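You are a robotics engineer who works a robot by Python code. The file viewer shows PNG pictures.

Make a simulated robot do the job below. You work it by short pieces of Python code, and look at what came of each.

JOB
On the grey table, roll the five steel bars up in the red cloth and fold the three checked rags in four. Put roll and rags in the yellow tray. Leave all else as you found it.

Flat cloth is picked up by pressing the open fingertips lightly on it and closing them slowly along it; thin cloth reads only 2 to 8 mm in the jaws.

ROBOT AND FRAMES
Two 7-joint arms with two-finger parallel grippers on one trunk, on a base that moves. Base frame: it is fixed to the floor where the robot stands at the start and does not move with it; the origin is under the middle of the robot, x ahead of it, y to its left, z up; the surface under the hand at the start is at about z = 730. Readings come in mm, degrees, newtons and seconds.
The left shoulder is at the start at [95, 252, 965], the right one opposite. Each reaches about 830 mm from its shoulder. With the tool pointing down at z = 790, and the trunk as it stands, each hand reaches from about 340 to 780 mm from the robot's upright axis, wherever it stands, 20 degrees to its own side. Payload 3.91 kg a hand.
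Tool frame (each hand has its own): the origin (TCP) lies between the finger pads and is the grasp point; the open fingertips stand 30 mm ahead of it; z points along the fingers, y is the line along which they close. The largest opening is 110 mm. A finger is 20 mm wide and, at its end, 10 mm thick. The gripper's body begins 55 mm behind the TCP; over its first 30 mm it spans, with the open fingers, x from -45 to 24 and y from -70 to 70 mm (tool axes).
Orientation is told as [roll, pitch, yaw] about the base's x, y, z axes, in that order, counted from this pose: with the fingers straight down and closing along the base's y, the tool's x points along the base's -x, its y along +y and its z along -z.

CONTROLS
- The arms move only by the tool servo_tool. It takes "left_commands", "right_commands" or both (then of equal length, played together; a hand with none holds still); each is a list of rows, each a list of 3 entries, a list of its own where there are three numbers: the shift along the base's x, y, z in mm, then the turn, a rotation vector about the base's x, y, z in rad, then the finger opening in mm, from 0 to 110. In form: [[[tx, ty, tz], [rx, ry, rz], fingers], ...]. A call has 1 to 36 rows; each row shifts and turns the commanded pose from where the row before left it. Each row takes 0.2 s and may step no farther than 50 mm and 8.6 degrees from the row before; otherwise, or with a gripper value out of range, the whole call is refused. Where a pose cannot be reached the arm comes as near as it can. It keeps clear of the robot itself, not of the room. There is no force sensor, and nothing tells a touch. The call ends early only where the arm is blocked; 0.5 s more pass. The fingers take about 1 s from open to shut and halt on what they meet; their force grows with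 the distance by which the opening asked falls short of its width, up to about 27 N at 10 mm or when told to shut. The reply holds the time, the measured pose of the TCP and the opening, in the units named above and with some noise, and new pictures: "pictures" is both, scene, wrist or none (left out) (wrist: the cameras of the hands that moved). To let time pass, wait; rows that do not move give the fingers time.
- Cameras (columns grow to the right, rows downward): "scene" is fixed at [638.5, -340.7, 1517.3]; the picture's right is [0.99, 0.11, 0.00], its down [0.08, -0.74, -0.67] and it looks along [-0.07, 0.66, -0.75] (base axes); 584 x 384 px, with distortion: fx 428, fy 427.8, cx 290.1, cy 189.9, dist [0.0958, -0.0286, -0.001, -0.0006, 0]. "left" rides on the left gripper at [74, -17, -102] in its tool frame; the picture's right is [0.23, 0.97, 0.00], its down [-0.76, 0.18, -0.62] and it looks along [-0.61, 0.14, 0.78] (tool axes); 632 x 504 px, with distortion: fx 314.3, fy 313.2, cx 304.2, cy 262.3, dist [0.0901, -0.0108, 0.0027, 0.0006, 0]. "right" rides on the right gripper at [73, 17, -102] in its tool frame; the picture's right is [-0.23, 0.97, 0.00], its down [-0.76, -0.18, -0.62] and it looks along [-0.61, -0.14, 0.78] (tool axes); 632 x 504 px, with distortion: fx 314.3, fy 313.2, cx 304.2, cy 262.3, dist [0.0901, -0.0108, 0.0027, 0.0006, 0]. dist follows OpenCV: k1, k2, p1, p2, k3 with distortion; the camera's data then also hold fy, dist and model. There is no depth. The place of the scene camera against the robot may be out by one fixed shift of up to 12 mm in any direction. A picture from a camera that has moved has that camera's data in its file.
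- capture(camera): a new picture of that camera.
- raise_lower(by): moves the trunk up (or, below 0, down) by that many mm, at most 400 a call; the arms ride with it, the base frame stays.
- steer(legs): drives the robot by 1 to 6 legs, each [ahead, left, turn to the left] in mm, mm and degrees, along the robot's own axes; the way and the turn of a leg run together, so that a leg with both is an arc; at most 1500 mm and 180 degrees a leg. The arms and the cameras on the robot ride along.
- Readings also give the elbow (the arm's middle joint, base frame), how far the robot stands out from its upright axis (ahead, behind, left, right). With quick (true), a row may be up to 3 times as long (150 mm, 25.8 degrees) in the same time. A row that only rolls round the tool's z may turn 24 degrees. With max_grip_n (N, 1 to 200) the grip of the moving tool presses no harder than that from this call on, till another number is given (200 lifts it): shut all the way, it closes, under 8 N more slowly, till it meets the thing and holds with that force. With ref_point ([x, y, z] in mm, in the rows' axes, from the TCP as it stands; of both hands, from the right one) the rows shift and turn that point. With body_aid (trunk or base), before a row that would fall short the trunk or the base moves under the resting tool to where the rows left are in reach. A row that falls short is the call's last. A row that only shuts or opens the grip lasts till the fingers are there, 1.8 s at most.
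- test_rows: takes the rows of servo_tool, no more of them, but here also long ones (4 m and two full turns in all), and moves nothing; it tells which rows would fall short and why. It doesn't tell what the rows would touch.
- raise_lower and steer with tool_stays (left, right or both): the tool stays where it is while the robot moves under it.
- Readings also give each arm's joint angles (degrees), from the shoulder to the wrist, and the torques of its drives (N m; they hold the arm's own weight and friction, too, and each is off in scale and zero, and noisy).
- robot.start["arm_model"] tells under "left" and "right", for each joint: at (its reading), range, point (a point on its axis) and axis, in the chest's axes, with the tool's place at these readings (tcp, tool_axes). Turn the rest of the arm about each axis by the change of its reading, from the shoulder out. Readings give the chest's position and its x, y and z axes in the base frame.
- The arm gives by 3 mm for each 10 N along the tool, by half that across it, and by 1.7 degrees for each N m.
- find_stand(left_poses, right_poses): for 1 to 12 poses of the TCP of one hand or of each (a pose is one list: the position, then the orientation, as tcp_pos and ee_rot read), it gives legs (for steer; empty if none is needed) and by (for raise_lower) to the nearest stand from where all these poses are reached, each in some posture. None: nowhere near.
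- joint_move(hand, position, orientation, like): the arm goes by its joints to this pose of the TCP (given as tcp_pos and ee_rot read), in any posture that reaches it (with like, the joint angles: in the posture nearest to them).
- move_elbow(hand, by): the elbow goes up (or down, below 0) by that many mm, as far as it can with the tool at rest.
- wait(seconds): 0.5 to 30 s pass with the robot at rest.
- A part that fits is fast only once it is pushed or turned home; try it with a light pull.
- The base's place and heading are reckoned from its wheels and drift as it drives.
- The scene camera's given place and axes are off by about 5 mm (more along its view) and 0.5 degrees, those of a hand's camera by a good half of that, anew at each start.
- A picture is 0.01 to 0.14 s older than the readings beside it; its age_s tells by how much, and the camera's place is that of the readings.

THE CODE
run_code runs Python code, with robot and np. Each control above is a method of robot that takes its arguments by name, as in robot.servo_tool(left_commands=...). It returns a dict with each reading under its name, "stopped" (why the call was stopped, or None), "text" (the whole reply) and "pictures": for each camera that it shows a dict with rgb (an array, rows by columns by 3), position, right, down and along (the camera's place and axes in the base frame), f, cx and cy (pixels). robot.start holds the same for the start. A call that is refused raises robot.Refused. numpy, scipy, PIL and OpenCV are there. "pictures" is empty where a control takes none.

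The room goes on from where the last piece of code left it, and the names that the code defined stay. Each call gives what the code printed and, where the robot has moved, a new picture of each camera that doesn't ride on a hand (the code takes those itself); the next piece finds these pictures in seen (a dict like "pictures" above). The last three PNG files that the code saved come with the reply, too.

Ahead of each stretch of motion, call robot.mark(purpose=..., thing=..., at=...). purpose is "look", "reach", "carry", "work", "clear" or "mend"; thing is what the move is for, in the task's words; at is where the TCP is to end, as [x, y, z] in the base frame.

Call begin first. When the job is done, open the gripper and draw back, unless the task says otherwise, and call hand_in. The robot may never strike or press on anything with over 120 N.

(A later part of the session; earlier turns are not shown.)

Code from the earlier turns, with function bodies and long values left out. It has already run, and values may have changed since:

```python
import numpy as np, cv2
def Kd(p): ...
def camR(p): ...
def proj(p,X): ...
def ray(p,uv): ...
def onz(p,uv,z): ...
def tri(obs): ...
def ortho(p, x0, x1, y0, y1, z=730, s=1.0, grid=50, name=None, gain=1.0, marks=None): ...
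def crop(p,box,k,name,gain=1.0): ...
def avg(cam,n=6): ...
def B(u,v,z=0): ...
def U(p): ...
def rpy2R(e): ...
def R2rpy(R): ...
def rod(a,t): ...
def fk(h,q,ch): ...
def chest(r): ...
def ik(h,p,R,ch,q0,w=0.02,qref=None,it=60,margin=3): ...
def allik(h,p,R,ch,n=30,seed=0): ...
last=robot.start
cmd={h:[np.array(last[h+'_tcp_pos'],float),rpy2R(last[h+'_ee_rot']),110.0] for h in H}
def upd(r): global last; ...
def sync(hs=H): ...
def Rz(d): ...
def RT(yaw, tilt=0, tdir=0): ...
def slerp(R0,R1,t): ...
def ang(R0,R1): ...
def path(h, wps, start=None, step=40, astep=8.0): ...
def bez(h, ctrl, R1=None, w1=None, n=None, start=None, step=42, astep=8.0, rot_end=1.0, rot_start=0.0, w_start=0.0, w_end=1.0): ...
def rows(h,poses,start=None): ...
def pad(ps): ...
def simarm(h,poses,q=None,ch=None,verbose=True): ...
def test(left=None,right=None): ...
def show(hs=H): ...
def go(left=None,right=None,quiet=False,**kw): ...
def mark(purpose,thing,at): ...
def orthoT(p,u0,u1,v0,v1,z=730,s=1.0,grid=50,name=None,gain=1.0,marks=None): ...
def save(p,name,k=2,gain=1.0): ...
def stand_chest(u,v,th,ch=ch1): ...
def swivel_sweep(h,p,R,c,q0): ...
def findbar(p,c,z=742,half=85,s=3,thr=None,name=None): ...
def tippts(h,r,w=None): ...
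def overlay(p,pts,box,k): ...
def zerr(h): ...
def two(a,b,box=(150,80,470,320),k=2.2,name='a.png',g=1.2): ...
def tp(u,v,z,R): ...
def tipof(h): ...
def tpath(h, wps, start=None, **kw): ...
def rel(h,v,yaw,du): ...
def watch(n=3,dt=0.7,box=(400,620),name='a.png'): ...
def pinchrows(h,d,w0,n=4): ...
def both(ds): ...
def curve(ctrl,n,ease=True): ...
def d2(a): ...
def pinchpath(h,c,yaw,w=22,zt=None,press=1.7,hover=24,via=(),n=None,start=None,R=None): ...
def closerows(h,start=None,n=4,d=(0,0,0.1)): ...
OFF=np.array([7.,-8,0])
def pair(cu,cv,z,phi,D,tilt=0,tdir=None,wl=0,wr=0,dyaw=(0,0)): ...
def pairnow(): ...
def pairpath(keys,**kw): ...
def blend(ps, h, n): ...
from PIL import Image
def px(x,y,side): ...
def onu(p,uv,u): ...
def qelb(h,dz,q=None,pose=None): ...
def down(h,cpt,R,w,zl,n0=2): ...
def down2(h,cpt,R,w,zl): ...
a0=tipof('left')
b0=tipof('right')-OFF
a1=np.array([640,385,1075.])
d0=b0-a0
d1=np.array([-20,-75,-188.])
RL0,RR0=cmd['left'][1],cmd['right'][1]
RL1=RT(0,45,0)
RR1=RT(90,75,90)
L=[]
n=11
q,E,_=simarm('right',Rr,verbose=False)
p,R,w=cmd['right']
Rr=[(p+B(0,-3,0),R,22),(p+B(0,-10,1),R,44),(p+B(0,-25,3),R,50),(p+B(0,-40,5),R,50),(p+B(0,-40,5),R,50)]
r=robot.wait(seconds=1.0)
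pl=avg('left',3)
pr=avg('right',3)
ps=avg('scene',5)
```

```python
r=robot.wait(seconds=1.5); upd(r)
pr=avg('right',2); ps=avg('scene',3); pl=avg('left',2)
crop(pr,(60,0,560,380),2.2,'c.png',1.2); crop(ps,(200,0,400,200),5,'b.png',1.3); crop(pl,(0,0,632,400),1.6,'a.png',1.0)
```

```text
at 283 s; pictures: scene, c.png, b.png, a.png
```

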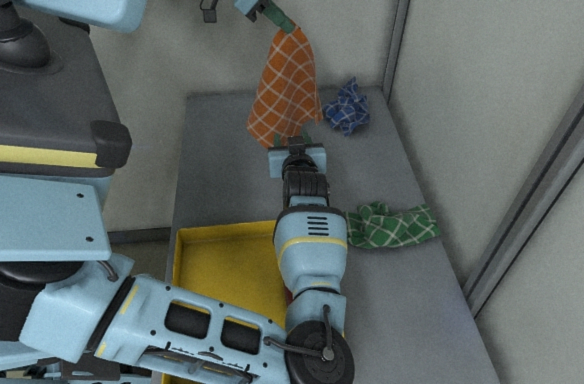

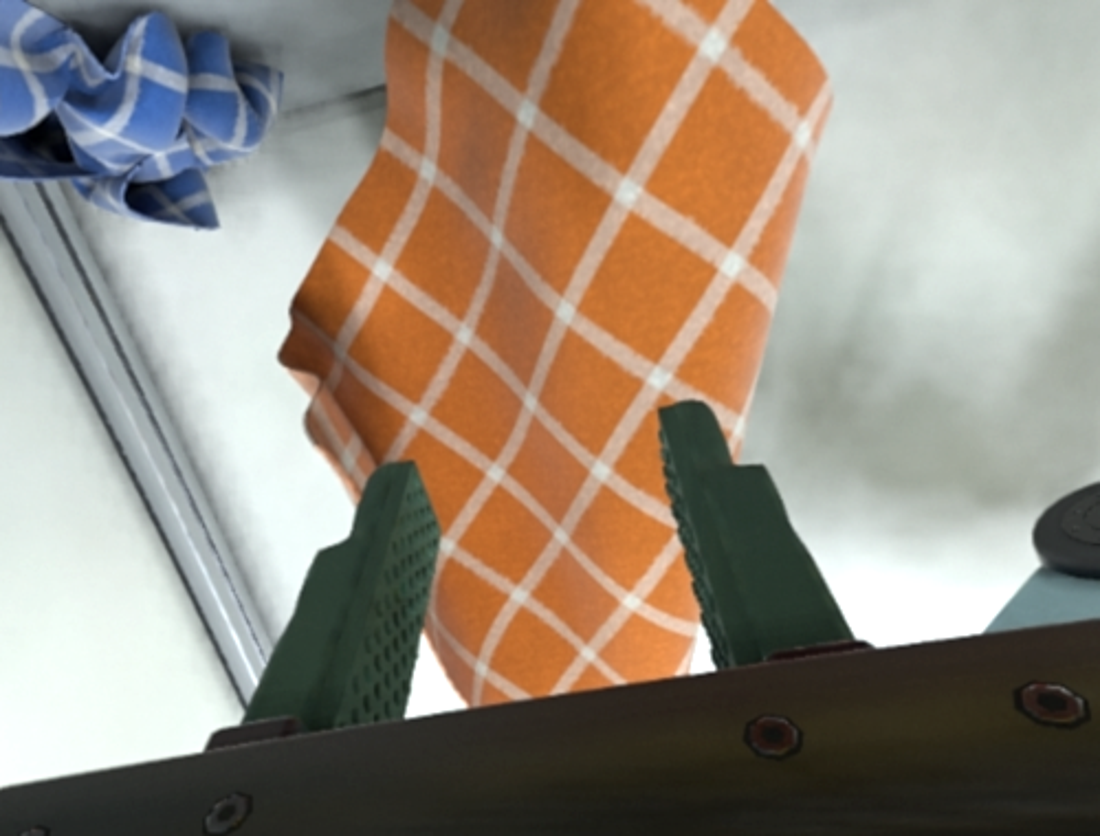

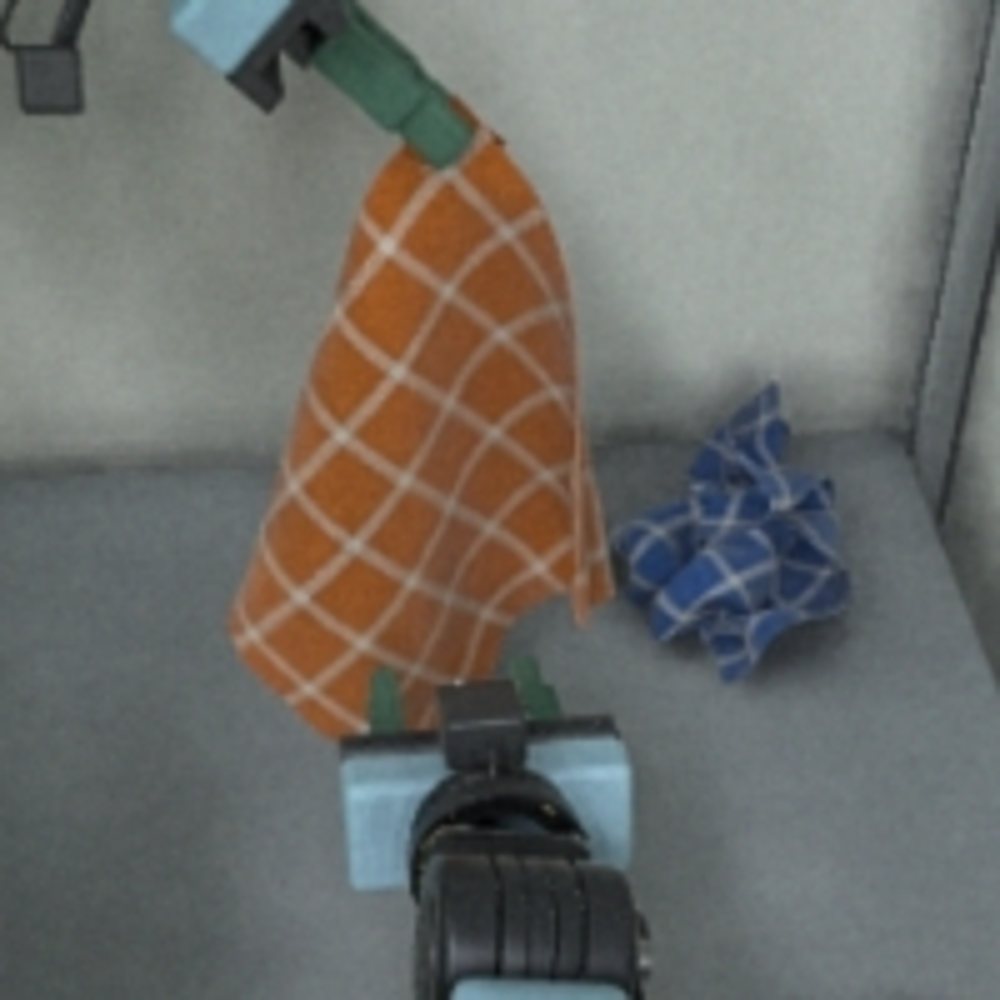

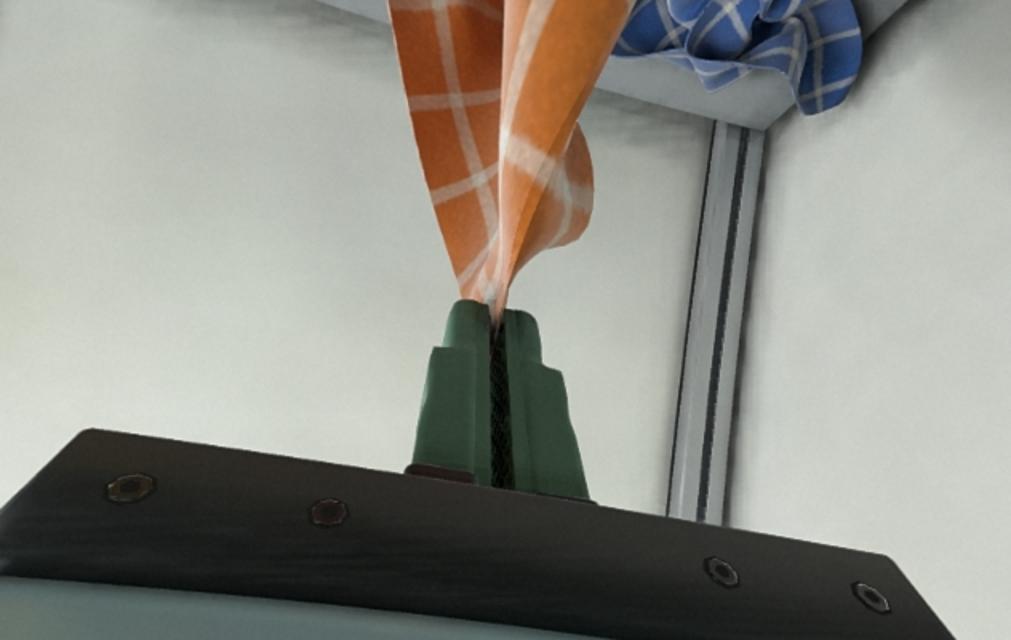

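```python
pr=avg('right',3); ps=avg('scene',6)
crop(pr,(160,110,260,250),8,'c.png',1.3); crop(ps,(290,60,340,140),14,'b.png',1.3)
for a,b in (((316.6,125),(198.6,193)),((322,119),(187,162))):
    X=tri([(ps,a),(pr,b)]); print(U(X[0]),X[1:])
```

```text
[690.8 306.3 877.1] ([2.7509909930897583, 2.7509909930897463],)
[709.5 348.5 859.7] ([2.1600143307161783, 2.1600143307161814],)
at 286 s; pictures: c.png, b.png
```

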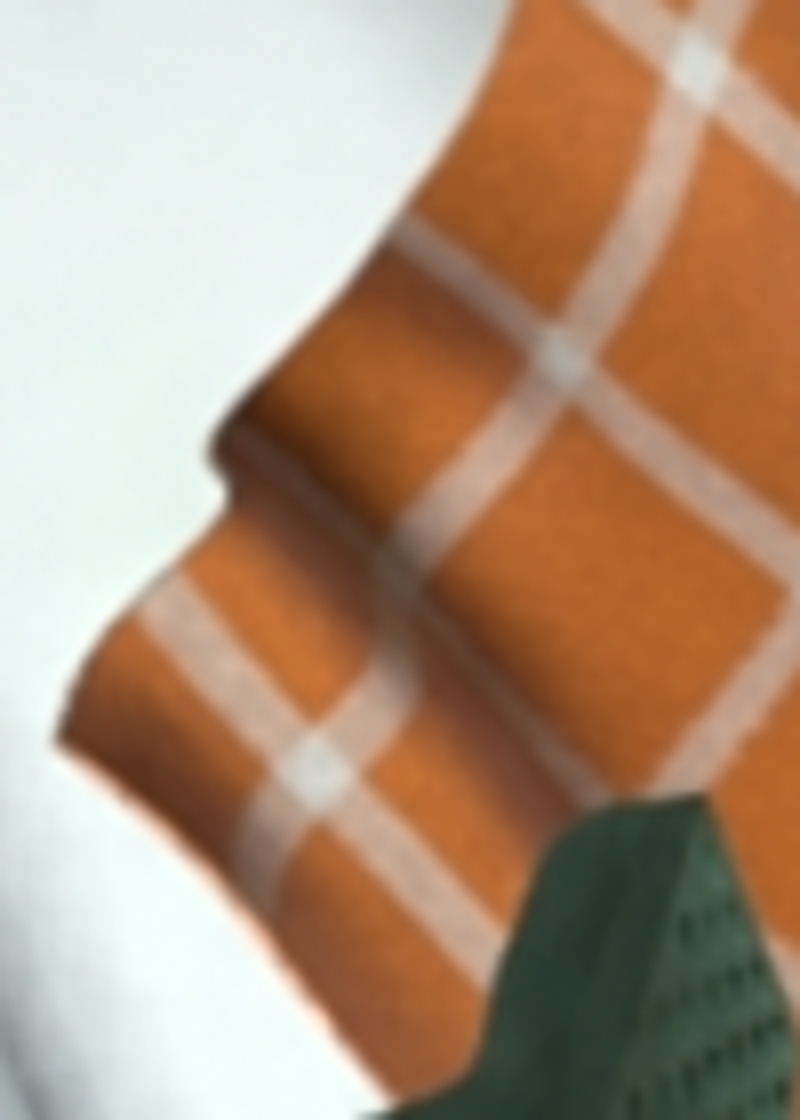

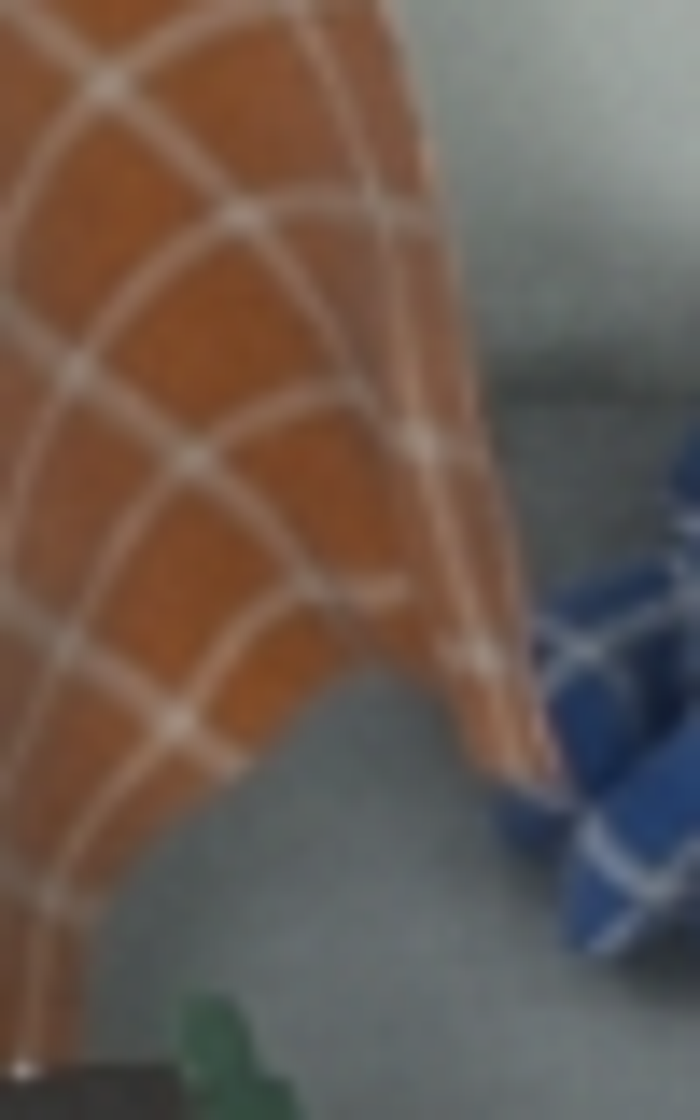

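```python
r=robot.wait(seconds=2.0); upd(r)
ims=[]
for i in range(8):
    c_=robot.capture(camera='right'); p_=c_['pictures']['right']; ims.append(np.array(crop(p_,(140,100,280,260),2.5,'tmp.jpg',1.3))); print(c_.get('time'),end=' ')
Image.fromarray(np.vstack([np.hstack(ims[:4]),np.hstack(ims[4:])])).save('a.png')
```

```text
None None None None None None None None
at 290 s; pictures: scene, a.png
```

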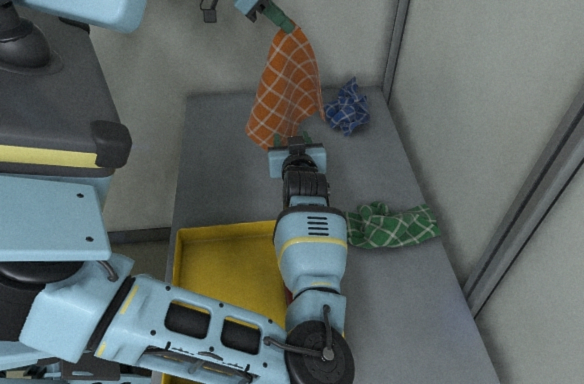

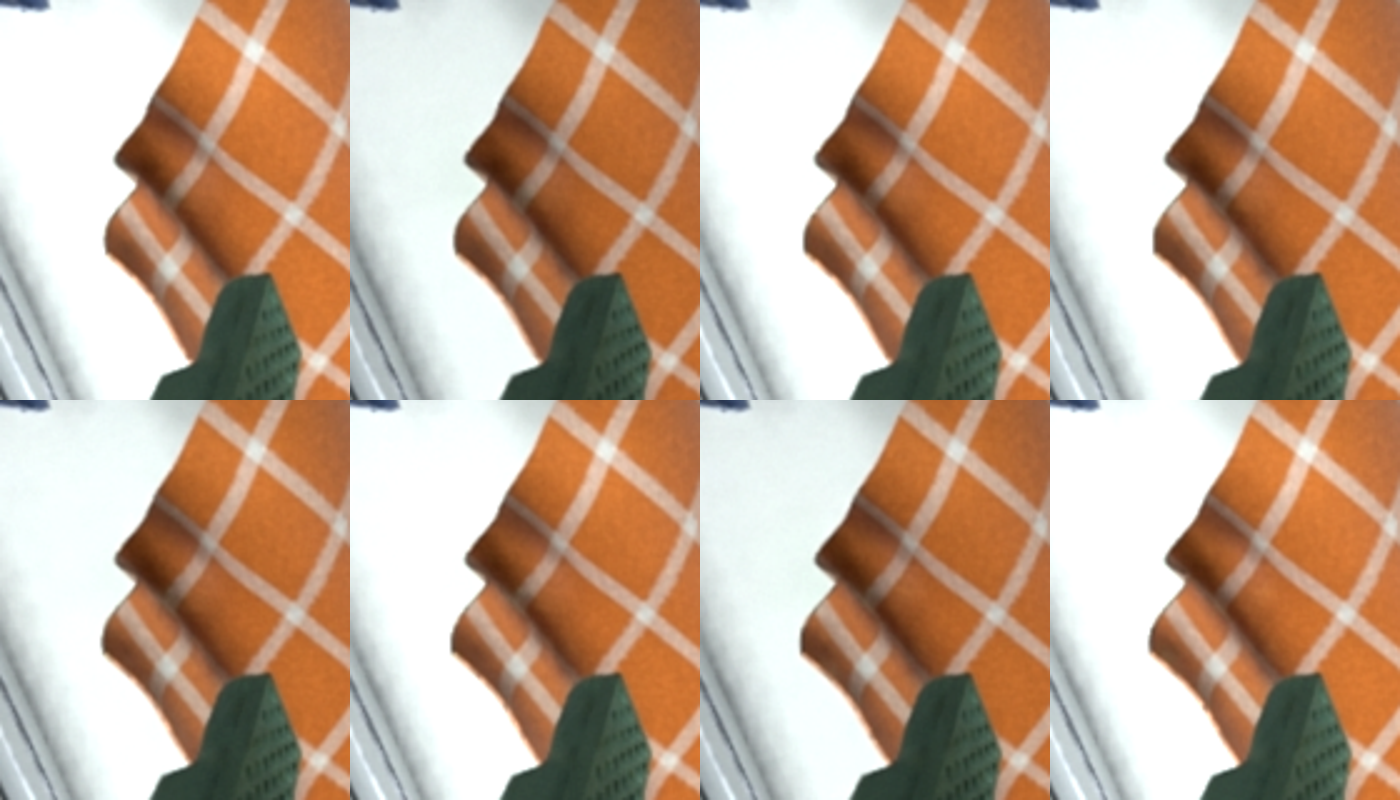

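```python
pr=avg('right',3); ps=avg('scene',6)
crop(pr,(160,110,260,250),8,'c.png',1.3); crop(ps,(290,60,340,140),14,'b.png',1.3)
```

```text
at 290 s; pictures: c.png, b.png
```

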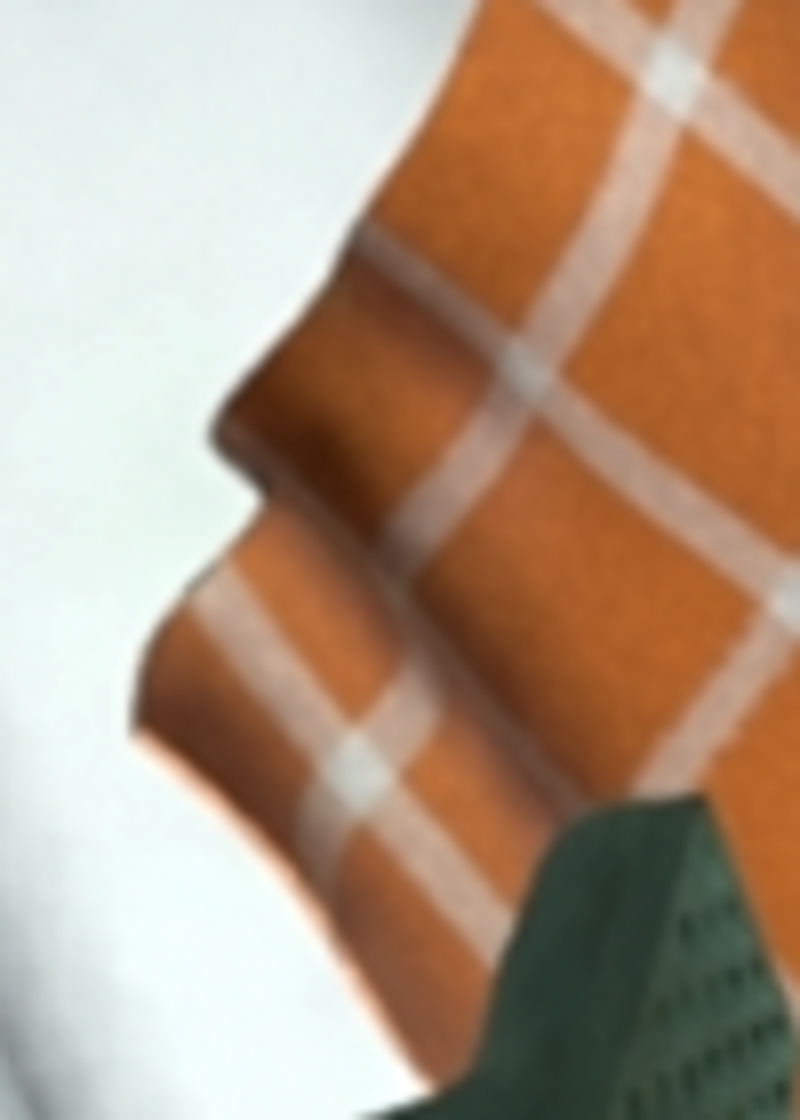

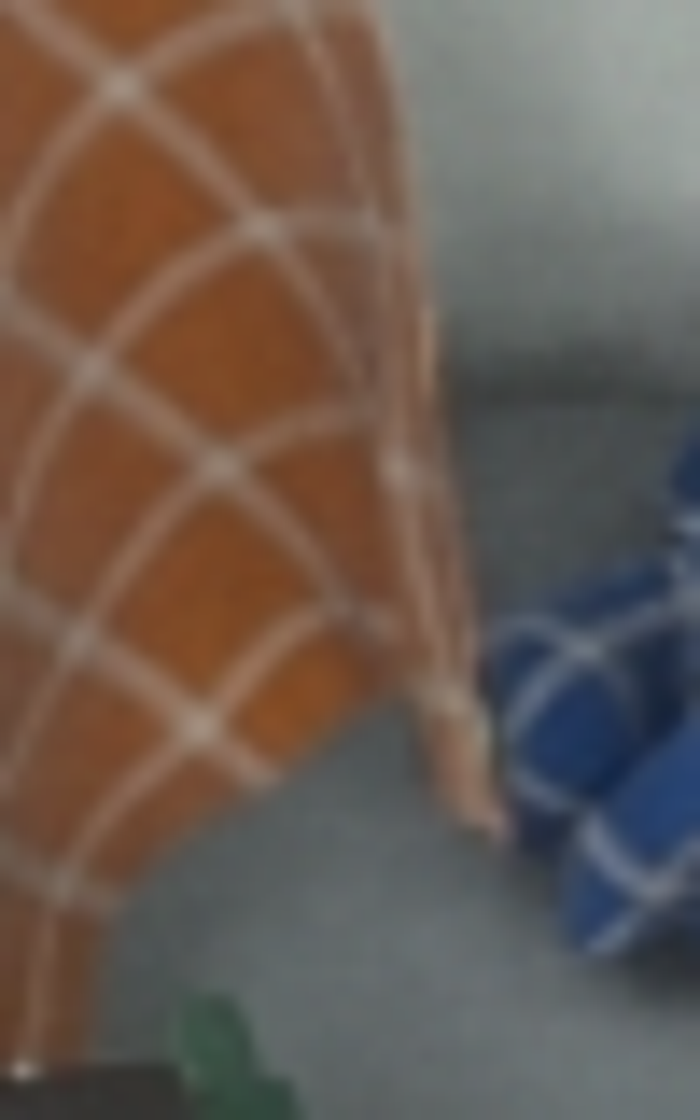

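```python
S=lambda x,y:(290+x/14-0.5,60+y/14-0.5); C=lambda x,y:(160+x/8-0.5,110+y/8-0.5)
pts={}
for nm,a,b in (('corner',S(503,838),C(132,735)),('x11',S(445,700),C(360,770)),('x21',S(335,610),C(395,570)),('x31',S(195,730),C(525,370)),('e1',S(470,815),C(205,575))):
    X=tri([(ps,a),(pr,b)]); pts[nm]=U(X[0]); print(nm,pts[nm].round(0),np.round(X[1][0],1))
print(tipof('left'),tipof('right'))
```

```text
corner [713. 320. 881.] 2.9
x11 [706. 344. 891.] 2.8
x21 [701. 379. 880.] 11.7
x31 [677. 370. 864.] 12.8
e1 [711. 338. 871.] 2.8
[ 640.  385. 1075.] [627. 262. 892.]
at 290 s; pictures: none, as the robot has not moved
```

```python
R=RT(100,72,100)
Rr=bez('right',[tp(690,262,900,R),tp(714,272,905,R),tp(711,298,902,R)],R,46,n=4); Rr.append(Rr[-1])
mark('reach','orange rag, free corner',Rr[-1][0])
if test(None,Rr):
    go(right=Rr)
    pr2=avg('right',3); ps=avg('scene',5)
    crop(pr2,(190,60,430,300),4.5,'c.png',1.3); crop(ps,(280,60,360,170),10,'b.png',1.3)
    print(proj(pr2,B(713,320,881)),proj(pr2,B(706,344,891)))
```

```text
sim right q end [ 90.9  22.9 -68.8  76.6 118.7 -37.8 -60.4] elbow end [ 606.2 -182.5  970.4] max v -183 min z 969 err 0.1
 test 5 rows: every row is in reach
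t 292.1
right uvz [716.9 270.1 912. ] err [1.  0.2 0.7] 0.4deg w 45.6 q [ 88.8  21.8 -64.7  76.1 114.8 -40.6 -59.1] elb [ 601.9 -178.3  960.1] tq [27.01, -0.14, 8.62, 3.65]
[290.6 167.5] [303.2 180.3]
at 292 s; pictures: scene, c.png, b.png
```

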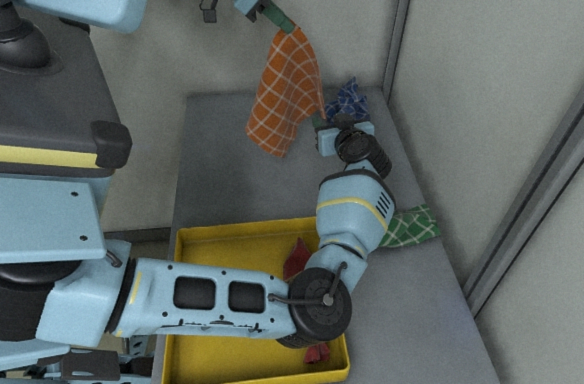

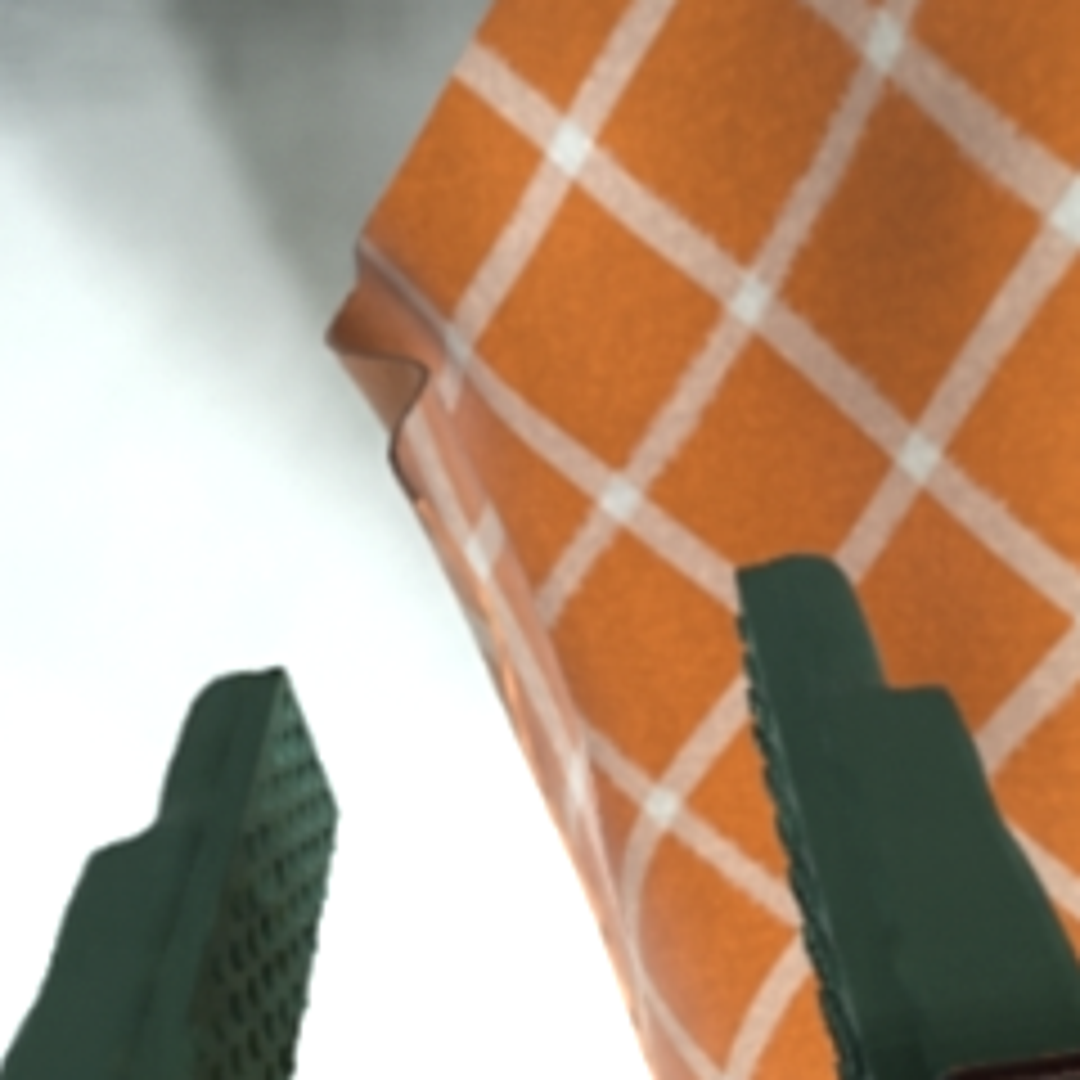

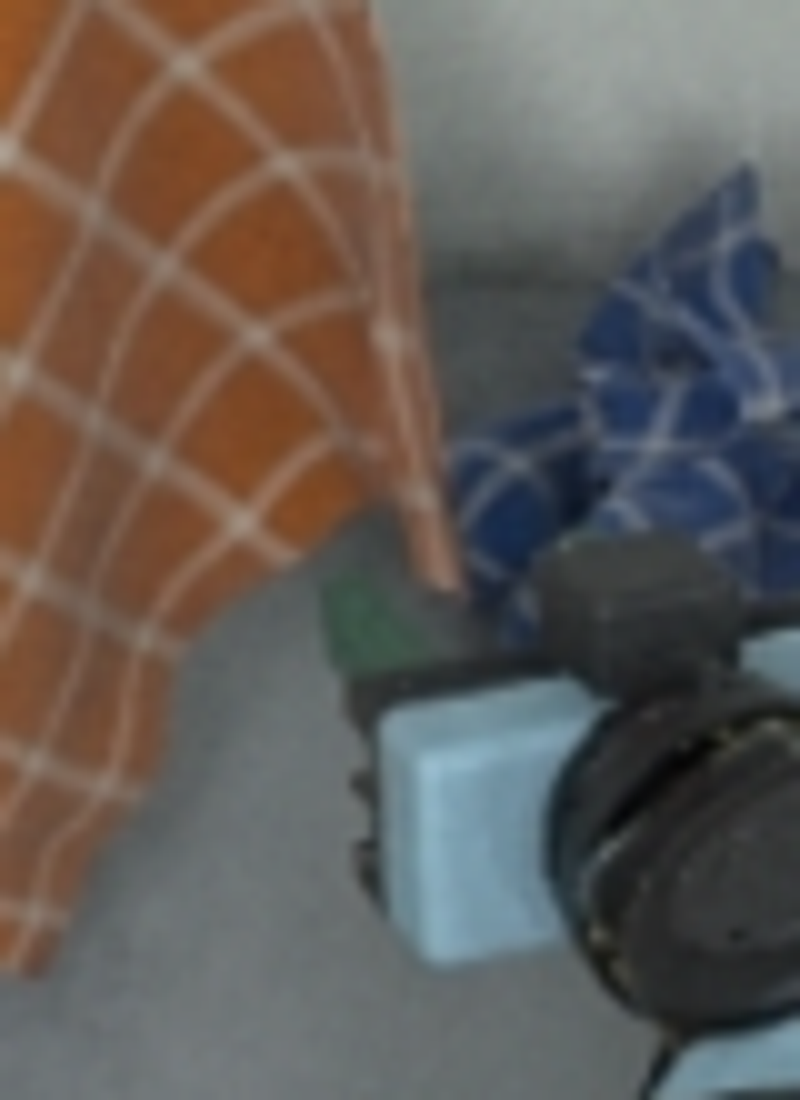

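```python
for nm,a,b in (('corner',(276.6,161.3),C(132,735)),('x11',(296.6,182.8),C(360,770)),('x21',(291,137),C(395,570))):
    X=tri([(pr2,a),(pr,b)]); pts[nm]=U(X[0]); print(nm,pts[nm].round(0),np.round(X[1][0],1))
g=pts['x11']; R=cmd['right'][1]
tipg=g+np.array([1,3,0]); print(tipg)
Rr=path('right',[(tp(*tipg,R),R,46,2),(None,None,46,1)])
Rr+=[(Rr[-1][0],R,0)]
if np.linalg.norm(g-[706,344,891])<14 and test(None,Rr):
    go(right=Rr)
    pr2=avg('right',3); ps=avg('scene',5)
    crop(pr2,(190,60,430,300),4.5,'c.png',1.3); crop(ps,(240,20,370,170),7,'b.png',1.3)
```

```text
corner [719. 324. 879.] 2.2
x11 [710. 347. 891.] 0.2
x21 [705. 356. 871.] 5.0
[711.1 349.6 891.5]
 sim right q end [ 89.9  12.8 -65.3  65.9 114.3 -39.9 -61.9] elbow end [ 596.6 -125.8  960.3] max v -126 min z 960 err 0.0
 test 4 rows: every row is in reach
t 294.0
right uvz [716.6 321.1 900.5] err [ 0.6 -0.4 -0.3] 0.1deg w 1.8 q [ 90.2  12.8 -65.9  65.5 115.4 -39.7 -62.7] elb [ 597.  -125.4  962.2] tq [28.25, -1.94, 8.57, 4.22]
at 294 s; pictures: scene, c.png, b.png
```

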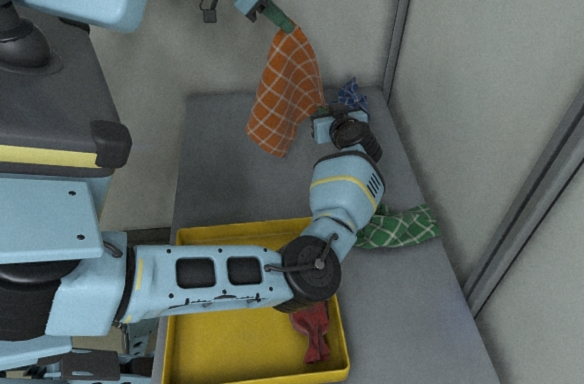

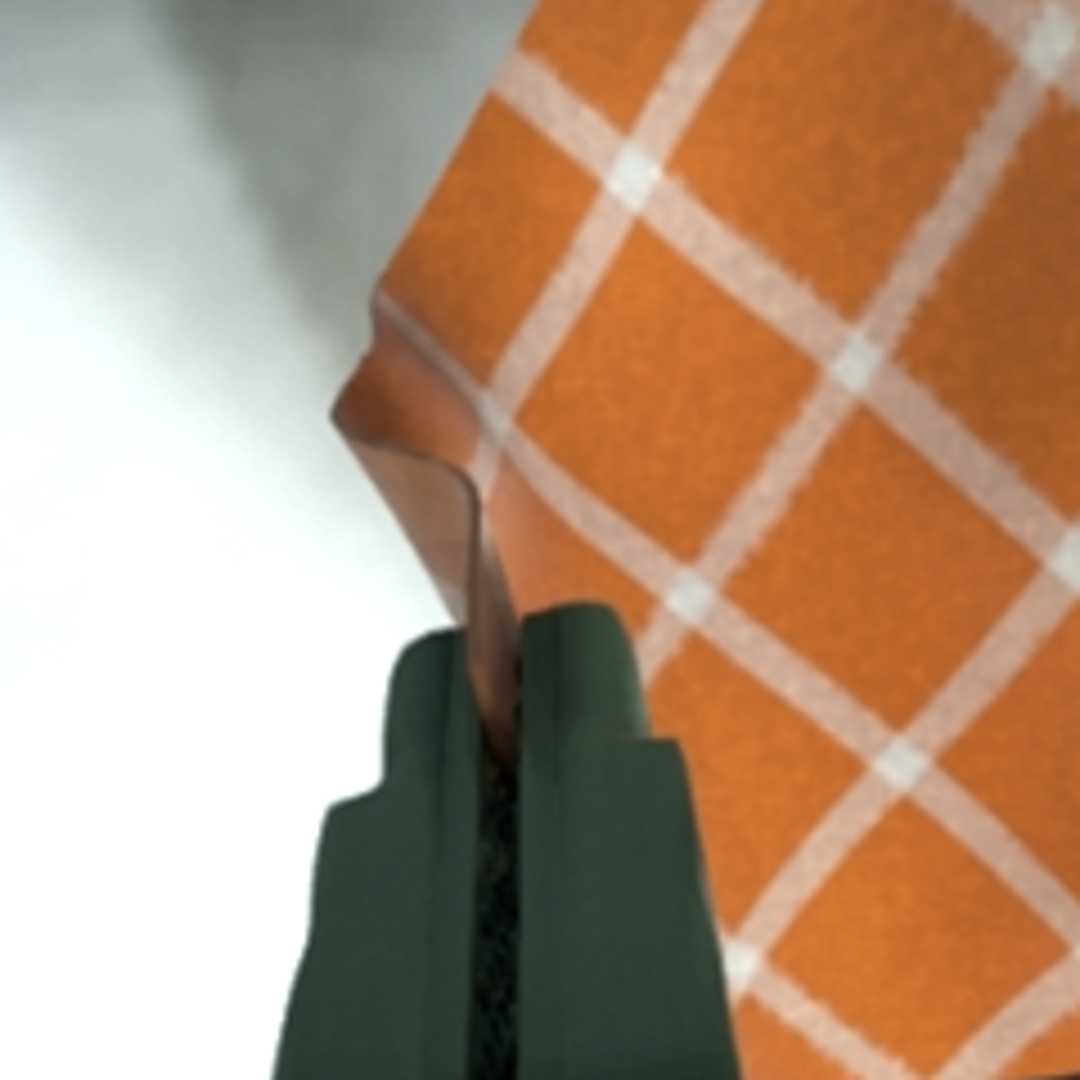

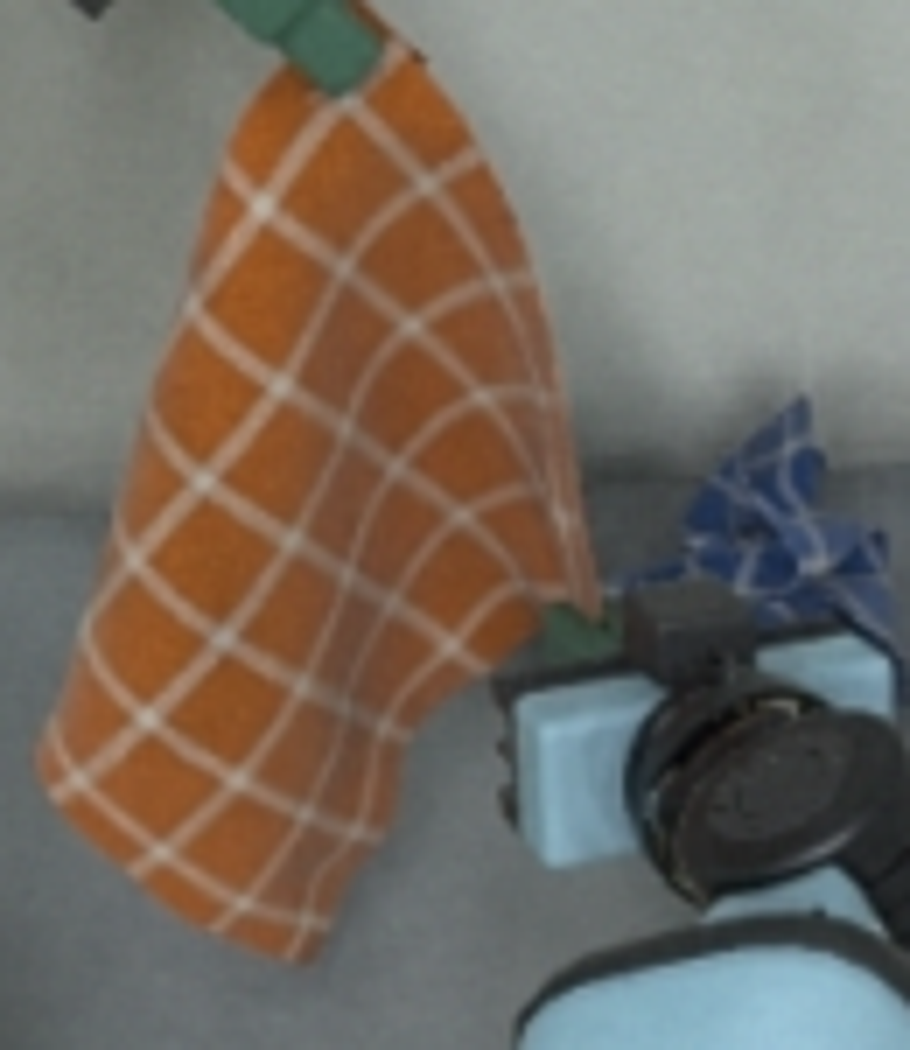

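```python
def swing(a1,d1,RL1,RR1,n,sag=3):
    a0=tipof('left'); d0=tipof('right')-OFF-a0; a1=np.array(a1,float); d1=np.array(d1,float); RL0,RR0=cmd['left'][1],cmd['right'][1]
    L=[];Rr=[]
    for i in range(1,n+1):
        f=i/n; a=a0+(a1-a0)*f; d=d0+(d1-d0)*f; d*=(np.linalg.norm(d0)*(1-f)+np.linalg.norm(d1)*f-sag*np.sin(np.pi*f))/np.linalg.norm(d)
        Ra=slerp(RL0,RL1,f); Rb=slerp(RR0,RR1,f)
        L.append((tp(*a,Ra),Ra,0)); Rr.append((tp(*(a+d+OFF),Rb),Rb,0))
    return L,Rr
L,Rr=swing((655,410,1005),(0,-198,0),RT(0,30,0),RT(90),11)
mark('work','orange rag, hang it flat by two corners',L[-1][0])
if test(L,Rr):
    go(L,Rr)
    pl=avg('left',2); pr=avg('right',2)
    two(pl,pr,box=(0,0,632,400),k=1.4,name='c.png',g=1.1)
```

```text
sim left q end [118.9  45.4 -75.1 105.9  74.5 -81.4  40.5] elbow end [ 302.4  584.5 1117.9] max v 595 min z 1118 err 0.1
 sim right q end [136.2  10.  -95.   77.2 106.9 -91.9  -3.8] elbow end [ 612.9 -100.1 1206.3] max v -100 min z 985 err 0.1
 test 11 rows: every row is in reach
t 296.9
left uvz [ 639.3  408.8 1030.7] err [-0.7 -1.2 -0.3] 0.4deg w 2.7 q [119.2  45.5 -75.6 106.1  74.5 -81.2  40.5] elb [ 302.3  584.4 1119.1] tq [15.08, -0.15, 9.37, -0.04]
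right uvz [ 661.8  203.8 1035.4] err [-0.2 -0.2  0.4] 0.2deg w 1.8 q [135.3  10.  -93.8  77.2 105.9 -92.7  -3.8] elb [ 614.1 -100.2 1203. ] tq [26.81, 1.07, 8.59, -1.58]
at 297 s; pictures: scene, c.png
```

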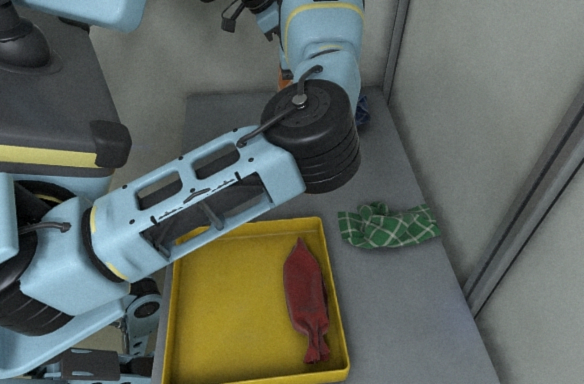

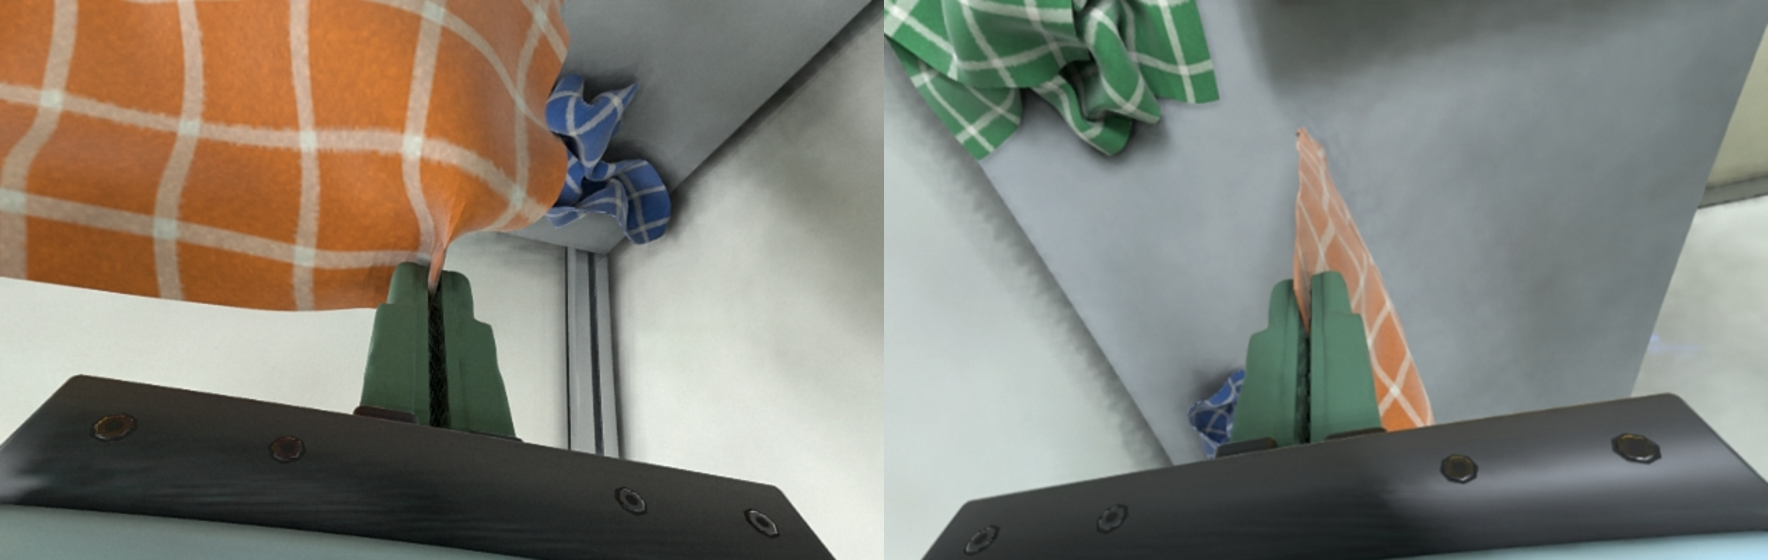

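```python
ks=[(653,996),(646,983),(632,967),(610,946),(584,924),(556,900),(528,877),(500,856),(480,843),(470,838)]
L=[];Rr=[]
for i,(u,z) in enumerate(ks):
    f=(i+1)/len(ks); Ra=RT(0,30*(1-f),0); Rb=RT(90); du=min(1,(i+1)/3)*(22+5*f)
    L.append((tp(u+du,409,z-8*min(1,(i+1)/3),Ra),Ra,0)); Rr.append((tp(*(np.array([u,212,z])+OFF),Rb),Rb,0))
mark('work','orange rag, first fold',L[-1][0])
ok=test(L,Rr); q,E,_=simarm('left',L,verbose=False); print(E[:,1].round(0))
if ok and E[:,1].max()<603:
    go(L,Rr)
    pl=avg('left',2); pr=avg('right',3); ps=avg('scene',4)
    two(pl,pr,box=(0,0,632,400),k=1.4,name='c.png',g=1.1)
    orthoT(pr,440,700,140,380,z=730,s=3,name='b.png',gain=1.1); orthoT(ps,440,760,140,500,z=730,s=2.4,name='a.png',gain=1.3)
```

```text
sim left q end [106.6  53.3 -86.  117.4  80.7 -88.1  44.5] elbow end [ 257.4  603.  1065.1] max v 604 min z 1065 err 0.0
 sim right q end [ 124.4    3.7 -104.   108.1   91.   -75.3   33.1] elbow end [ 614.2  -61.4 1135.3] max v -61 min z 1135 err 0.0
 test 10 rows: every row is in reach
[578. 574. 573. 578. 585. 592. 597. 602. 604. 603.]
at 297 s; pictures: scene
```

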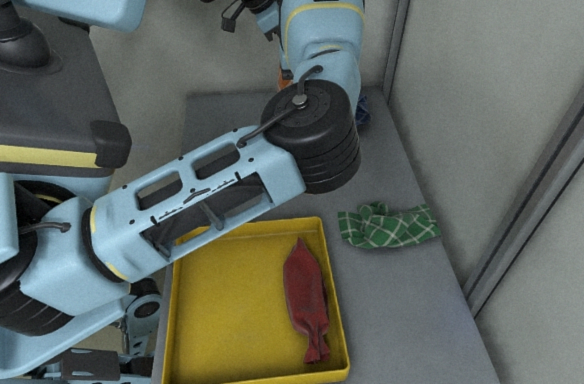

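```python
L=[];Rr=[]
for i,(u,z) in enumerate(ks):
    f=(i+1)/len(ks); Ra=RT(0,30*(1-f),0); Rb=RT(90); du=min(1,(i+1)/3)*(22+5*f); dv=-14*min(1,(i+1)/2)
    L.append((tp(u+du,409+dv,z-8*min(1,(i+1)/3),Ra),Ra,0)); Rr.append((tp(*(np.array([u,212+dv,z])+OFF),Rb),Rb,0))
ok=test(L,Rr); q,E,_=simarm('left',L,verbose=False); print(E[:,1].round(0))
if ok and E[:,1].max()<603:
    go(L,Rr)
    pl=avg('left',2); pr=avg('right',3); ps=avg('scene',4)
    two(pl,pr,box=(0,0,632,400),k=1.4,name='c.png',g=1.1)
    orthoT(pr,440,700,140,380,z=730,s=3,name='b.png',gain=1.1); orthoT(ps,440,760,140,500,z=730,s=2.4,name='a.png',gain=1.3)
```

```text
sim left q end [106.6  51.7 -86.2 118.2  80.4 -88.4  47. ] elbow end [ 265.9  599.2 1063.6] max v 600 min z 1064 err 0.0
 sim right q end [ 124.4    5.8 -104.1  111.1   90.2  -75.4   34. ] elbow end [ 618.4  -73.1 1135.4] max v -73 min z 1135 err 0.0
 test 10 rows: every row is in reach
[576. 570. 568. 574. 581. 588. 593. 598. 600. 599.]
t 301.0
left uvz [495.7 393.5 860.2] err [-1.3 -1.5  0.2] 0.3deg w 2.7 q [106.3  51.9 -85.5 118.9  80.2 -88.7  47.1] elb [ 265.3  599.  1061. ] tq [12.87, 1.33, 8.29, 1.02]
right uvz [477.  190.3 868. ] err [0.  0.3 0. ] 0.4deg w 1.8 q [ 125.1    5.7 -104.5  111.3   90.4  -74.8   34. ] elb [ 618.6  -73.7 1138.1] tq [21.38, 0.44, 8.84, -0.53]
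at 301 s; pictures: scene, c.png, b.png, a.png
```

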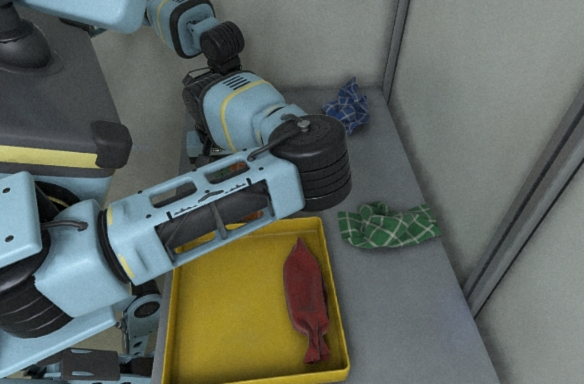

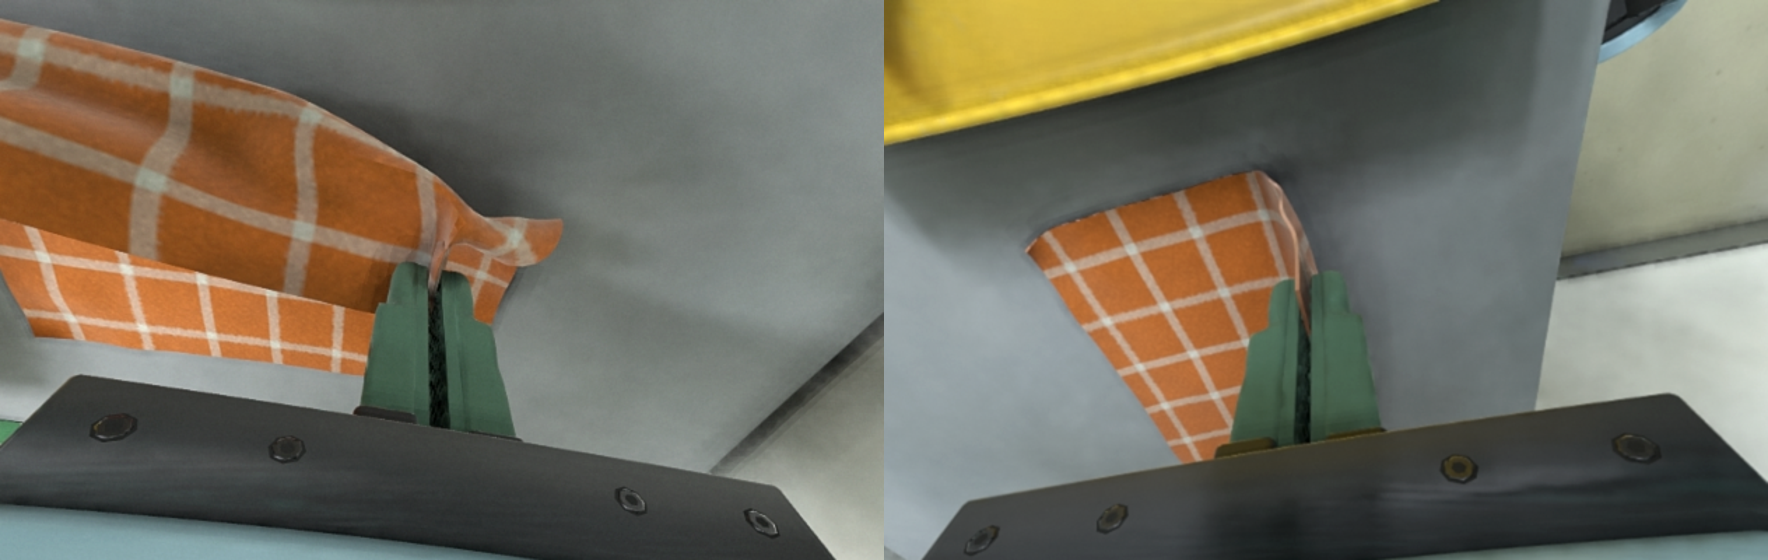

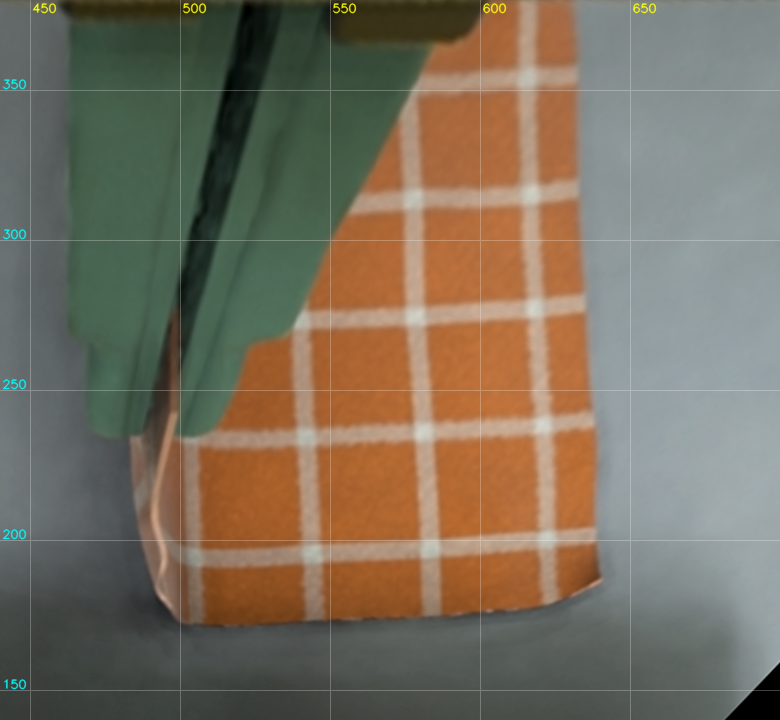

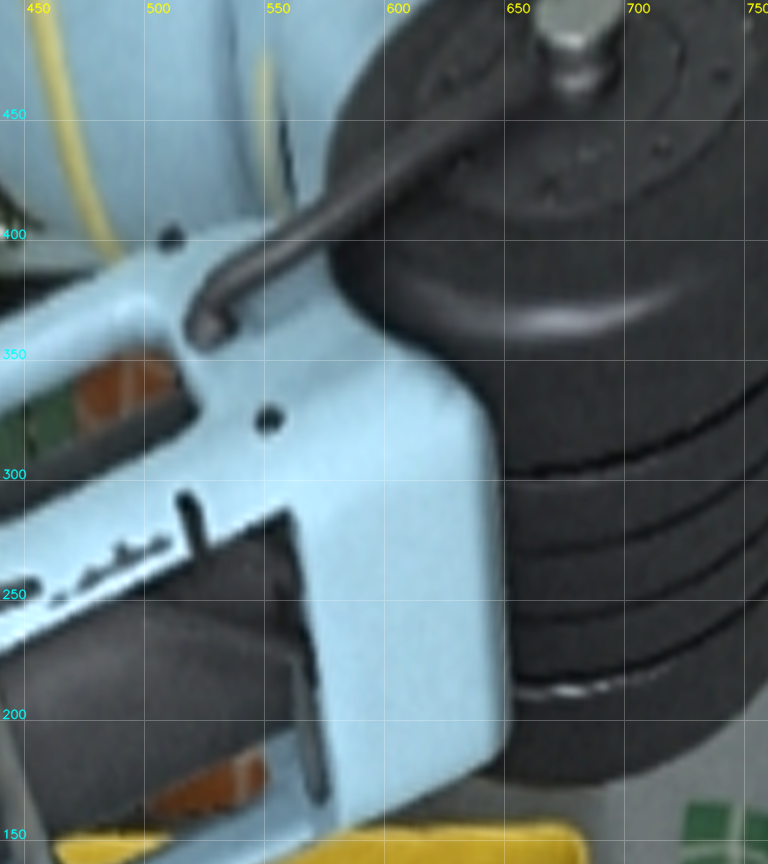

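```python
pl=avg('left',3); orthoT(pl,480,700,150,490,z=730,s=3,name='b.png',gain=1.1)
```

```text
at 301 s; pictures: b.png
```

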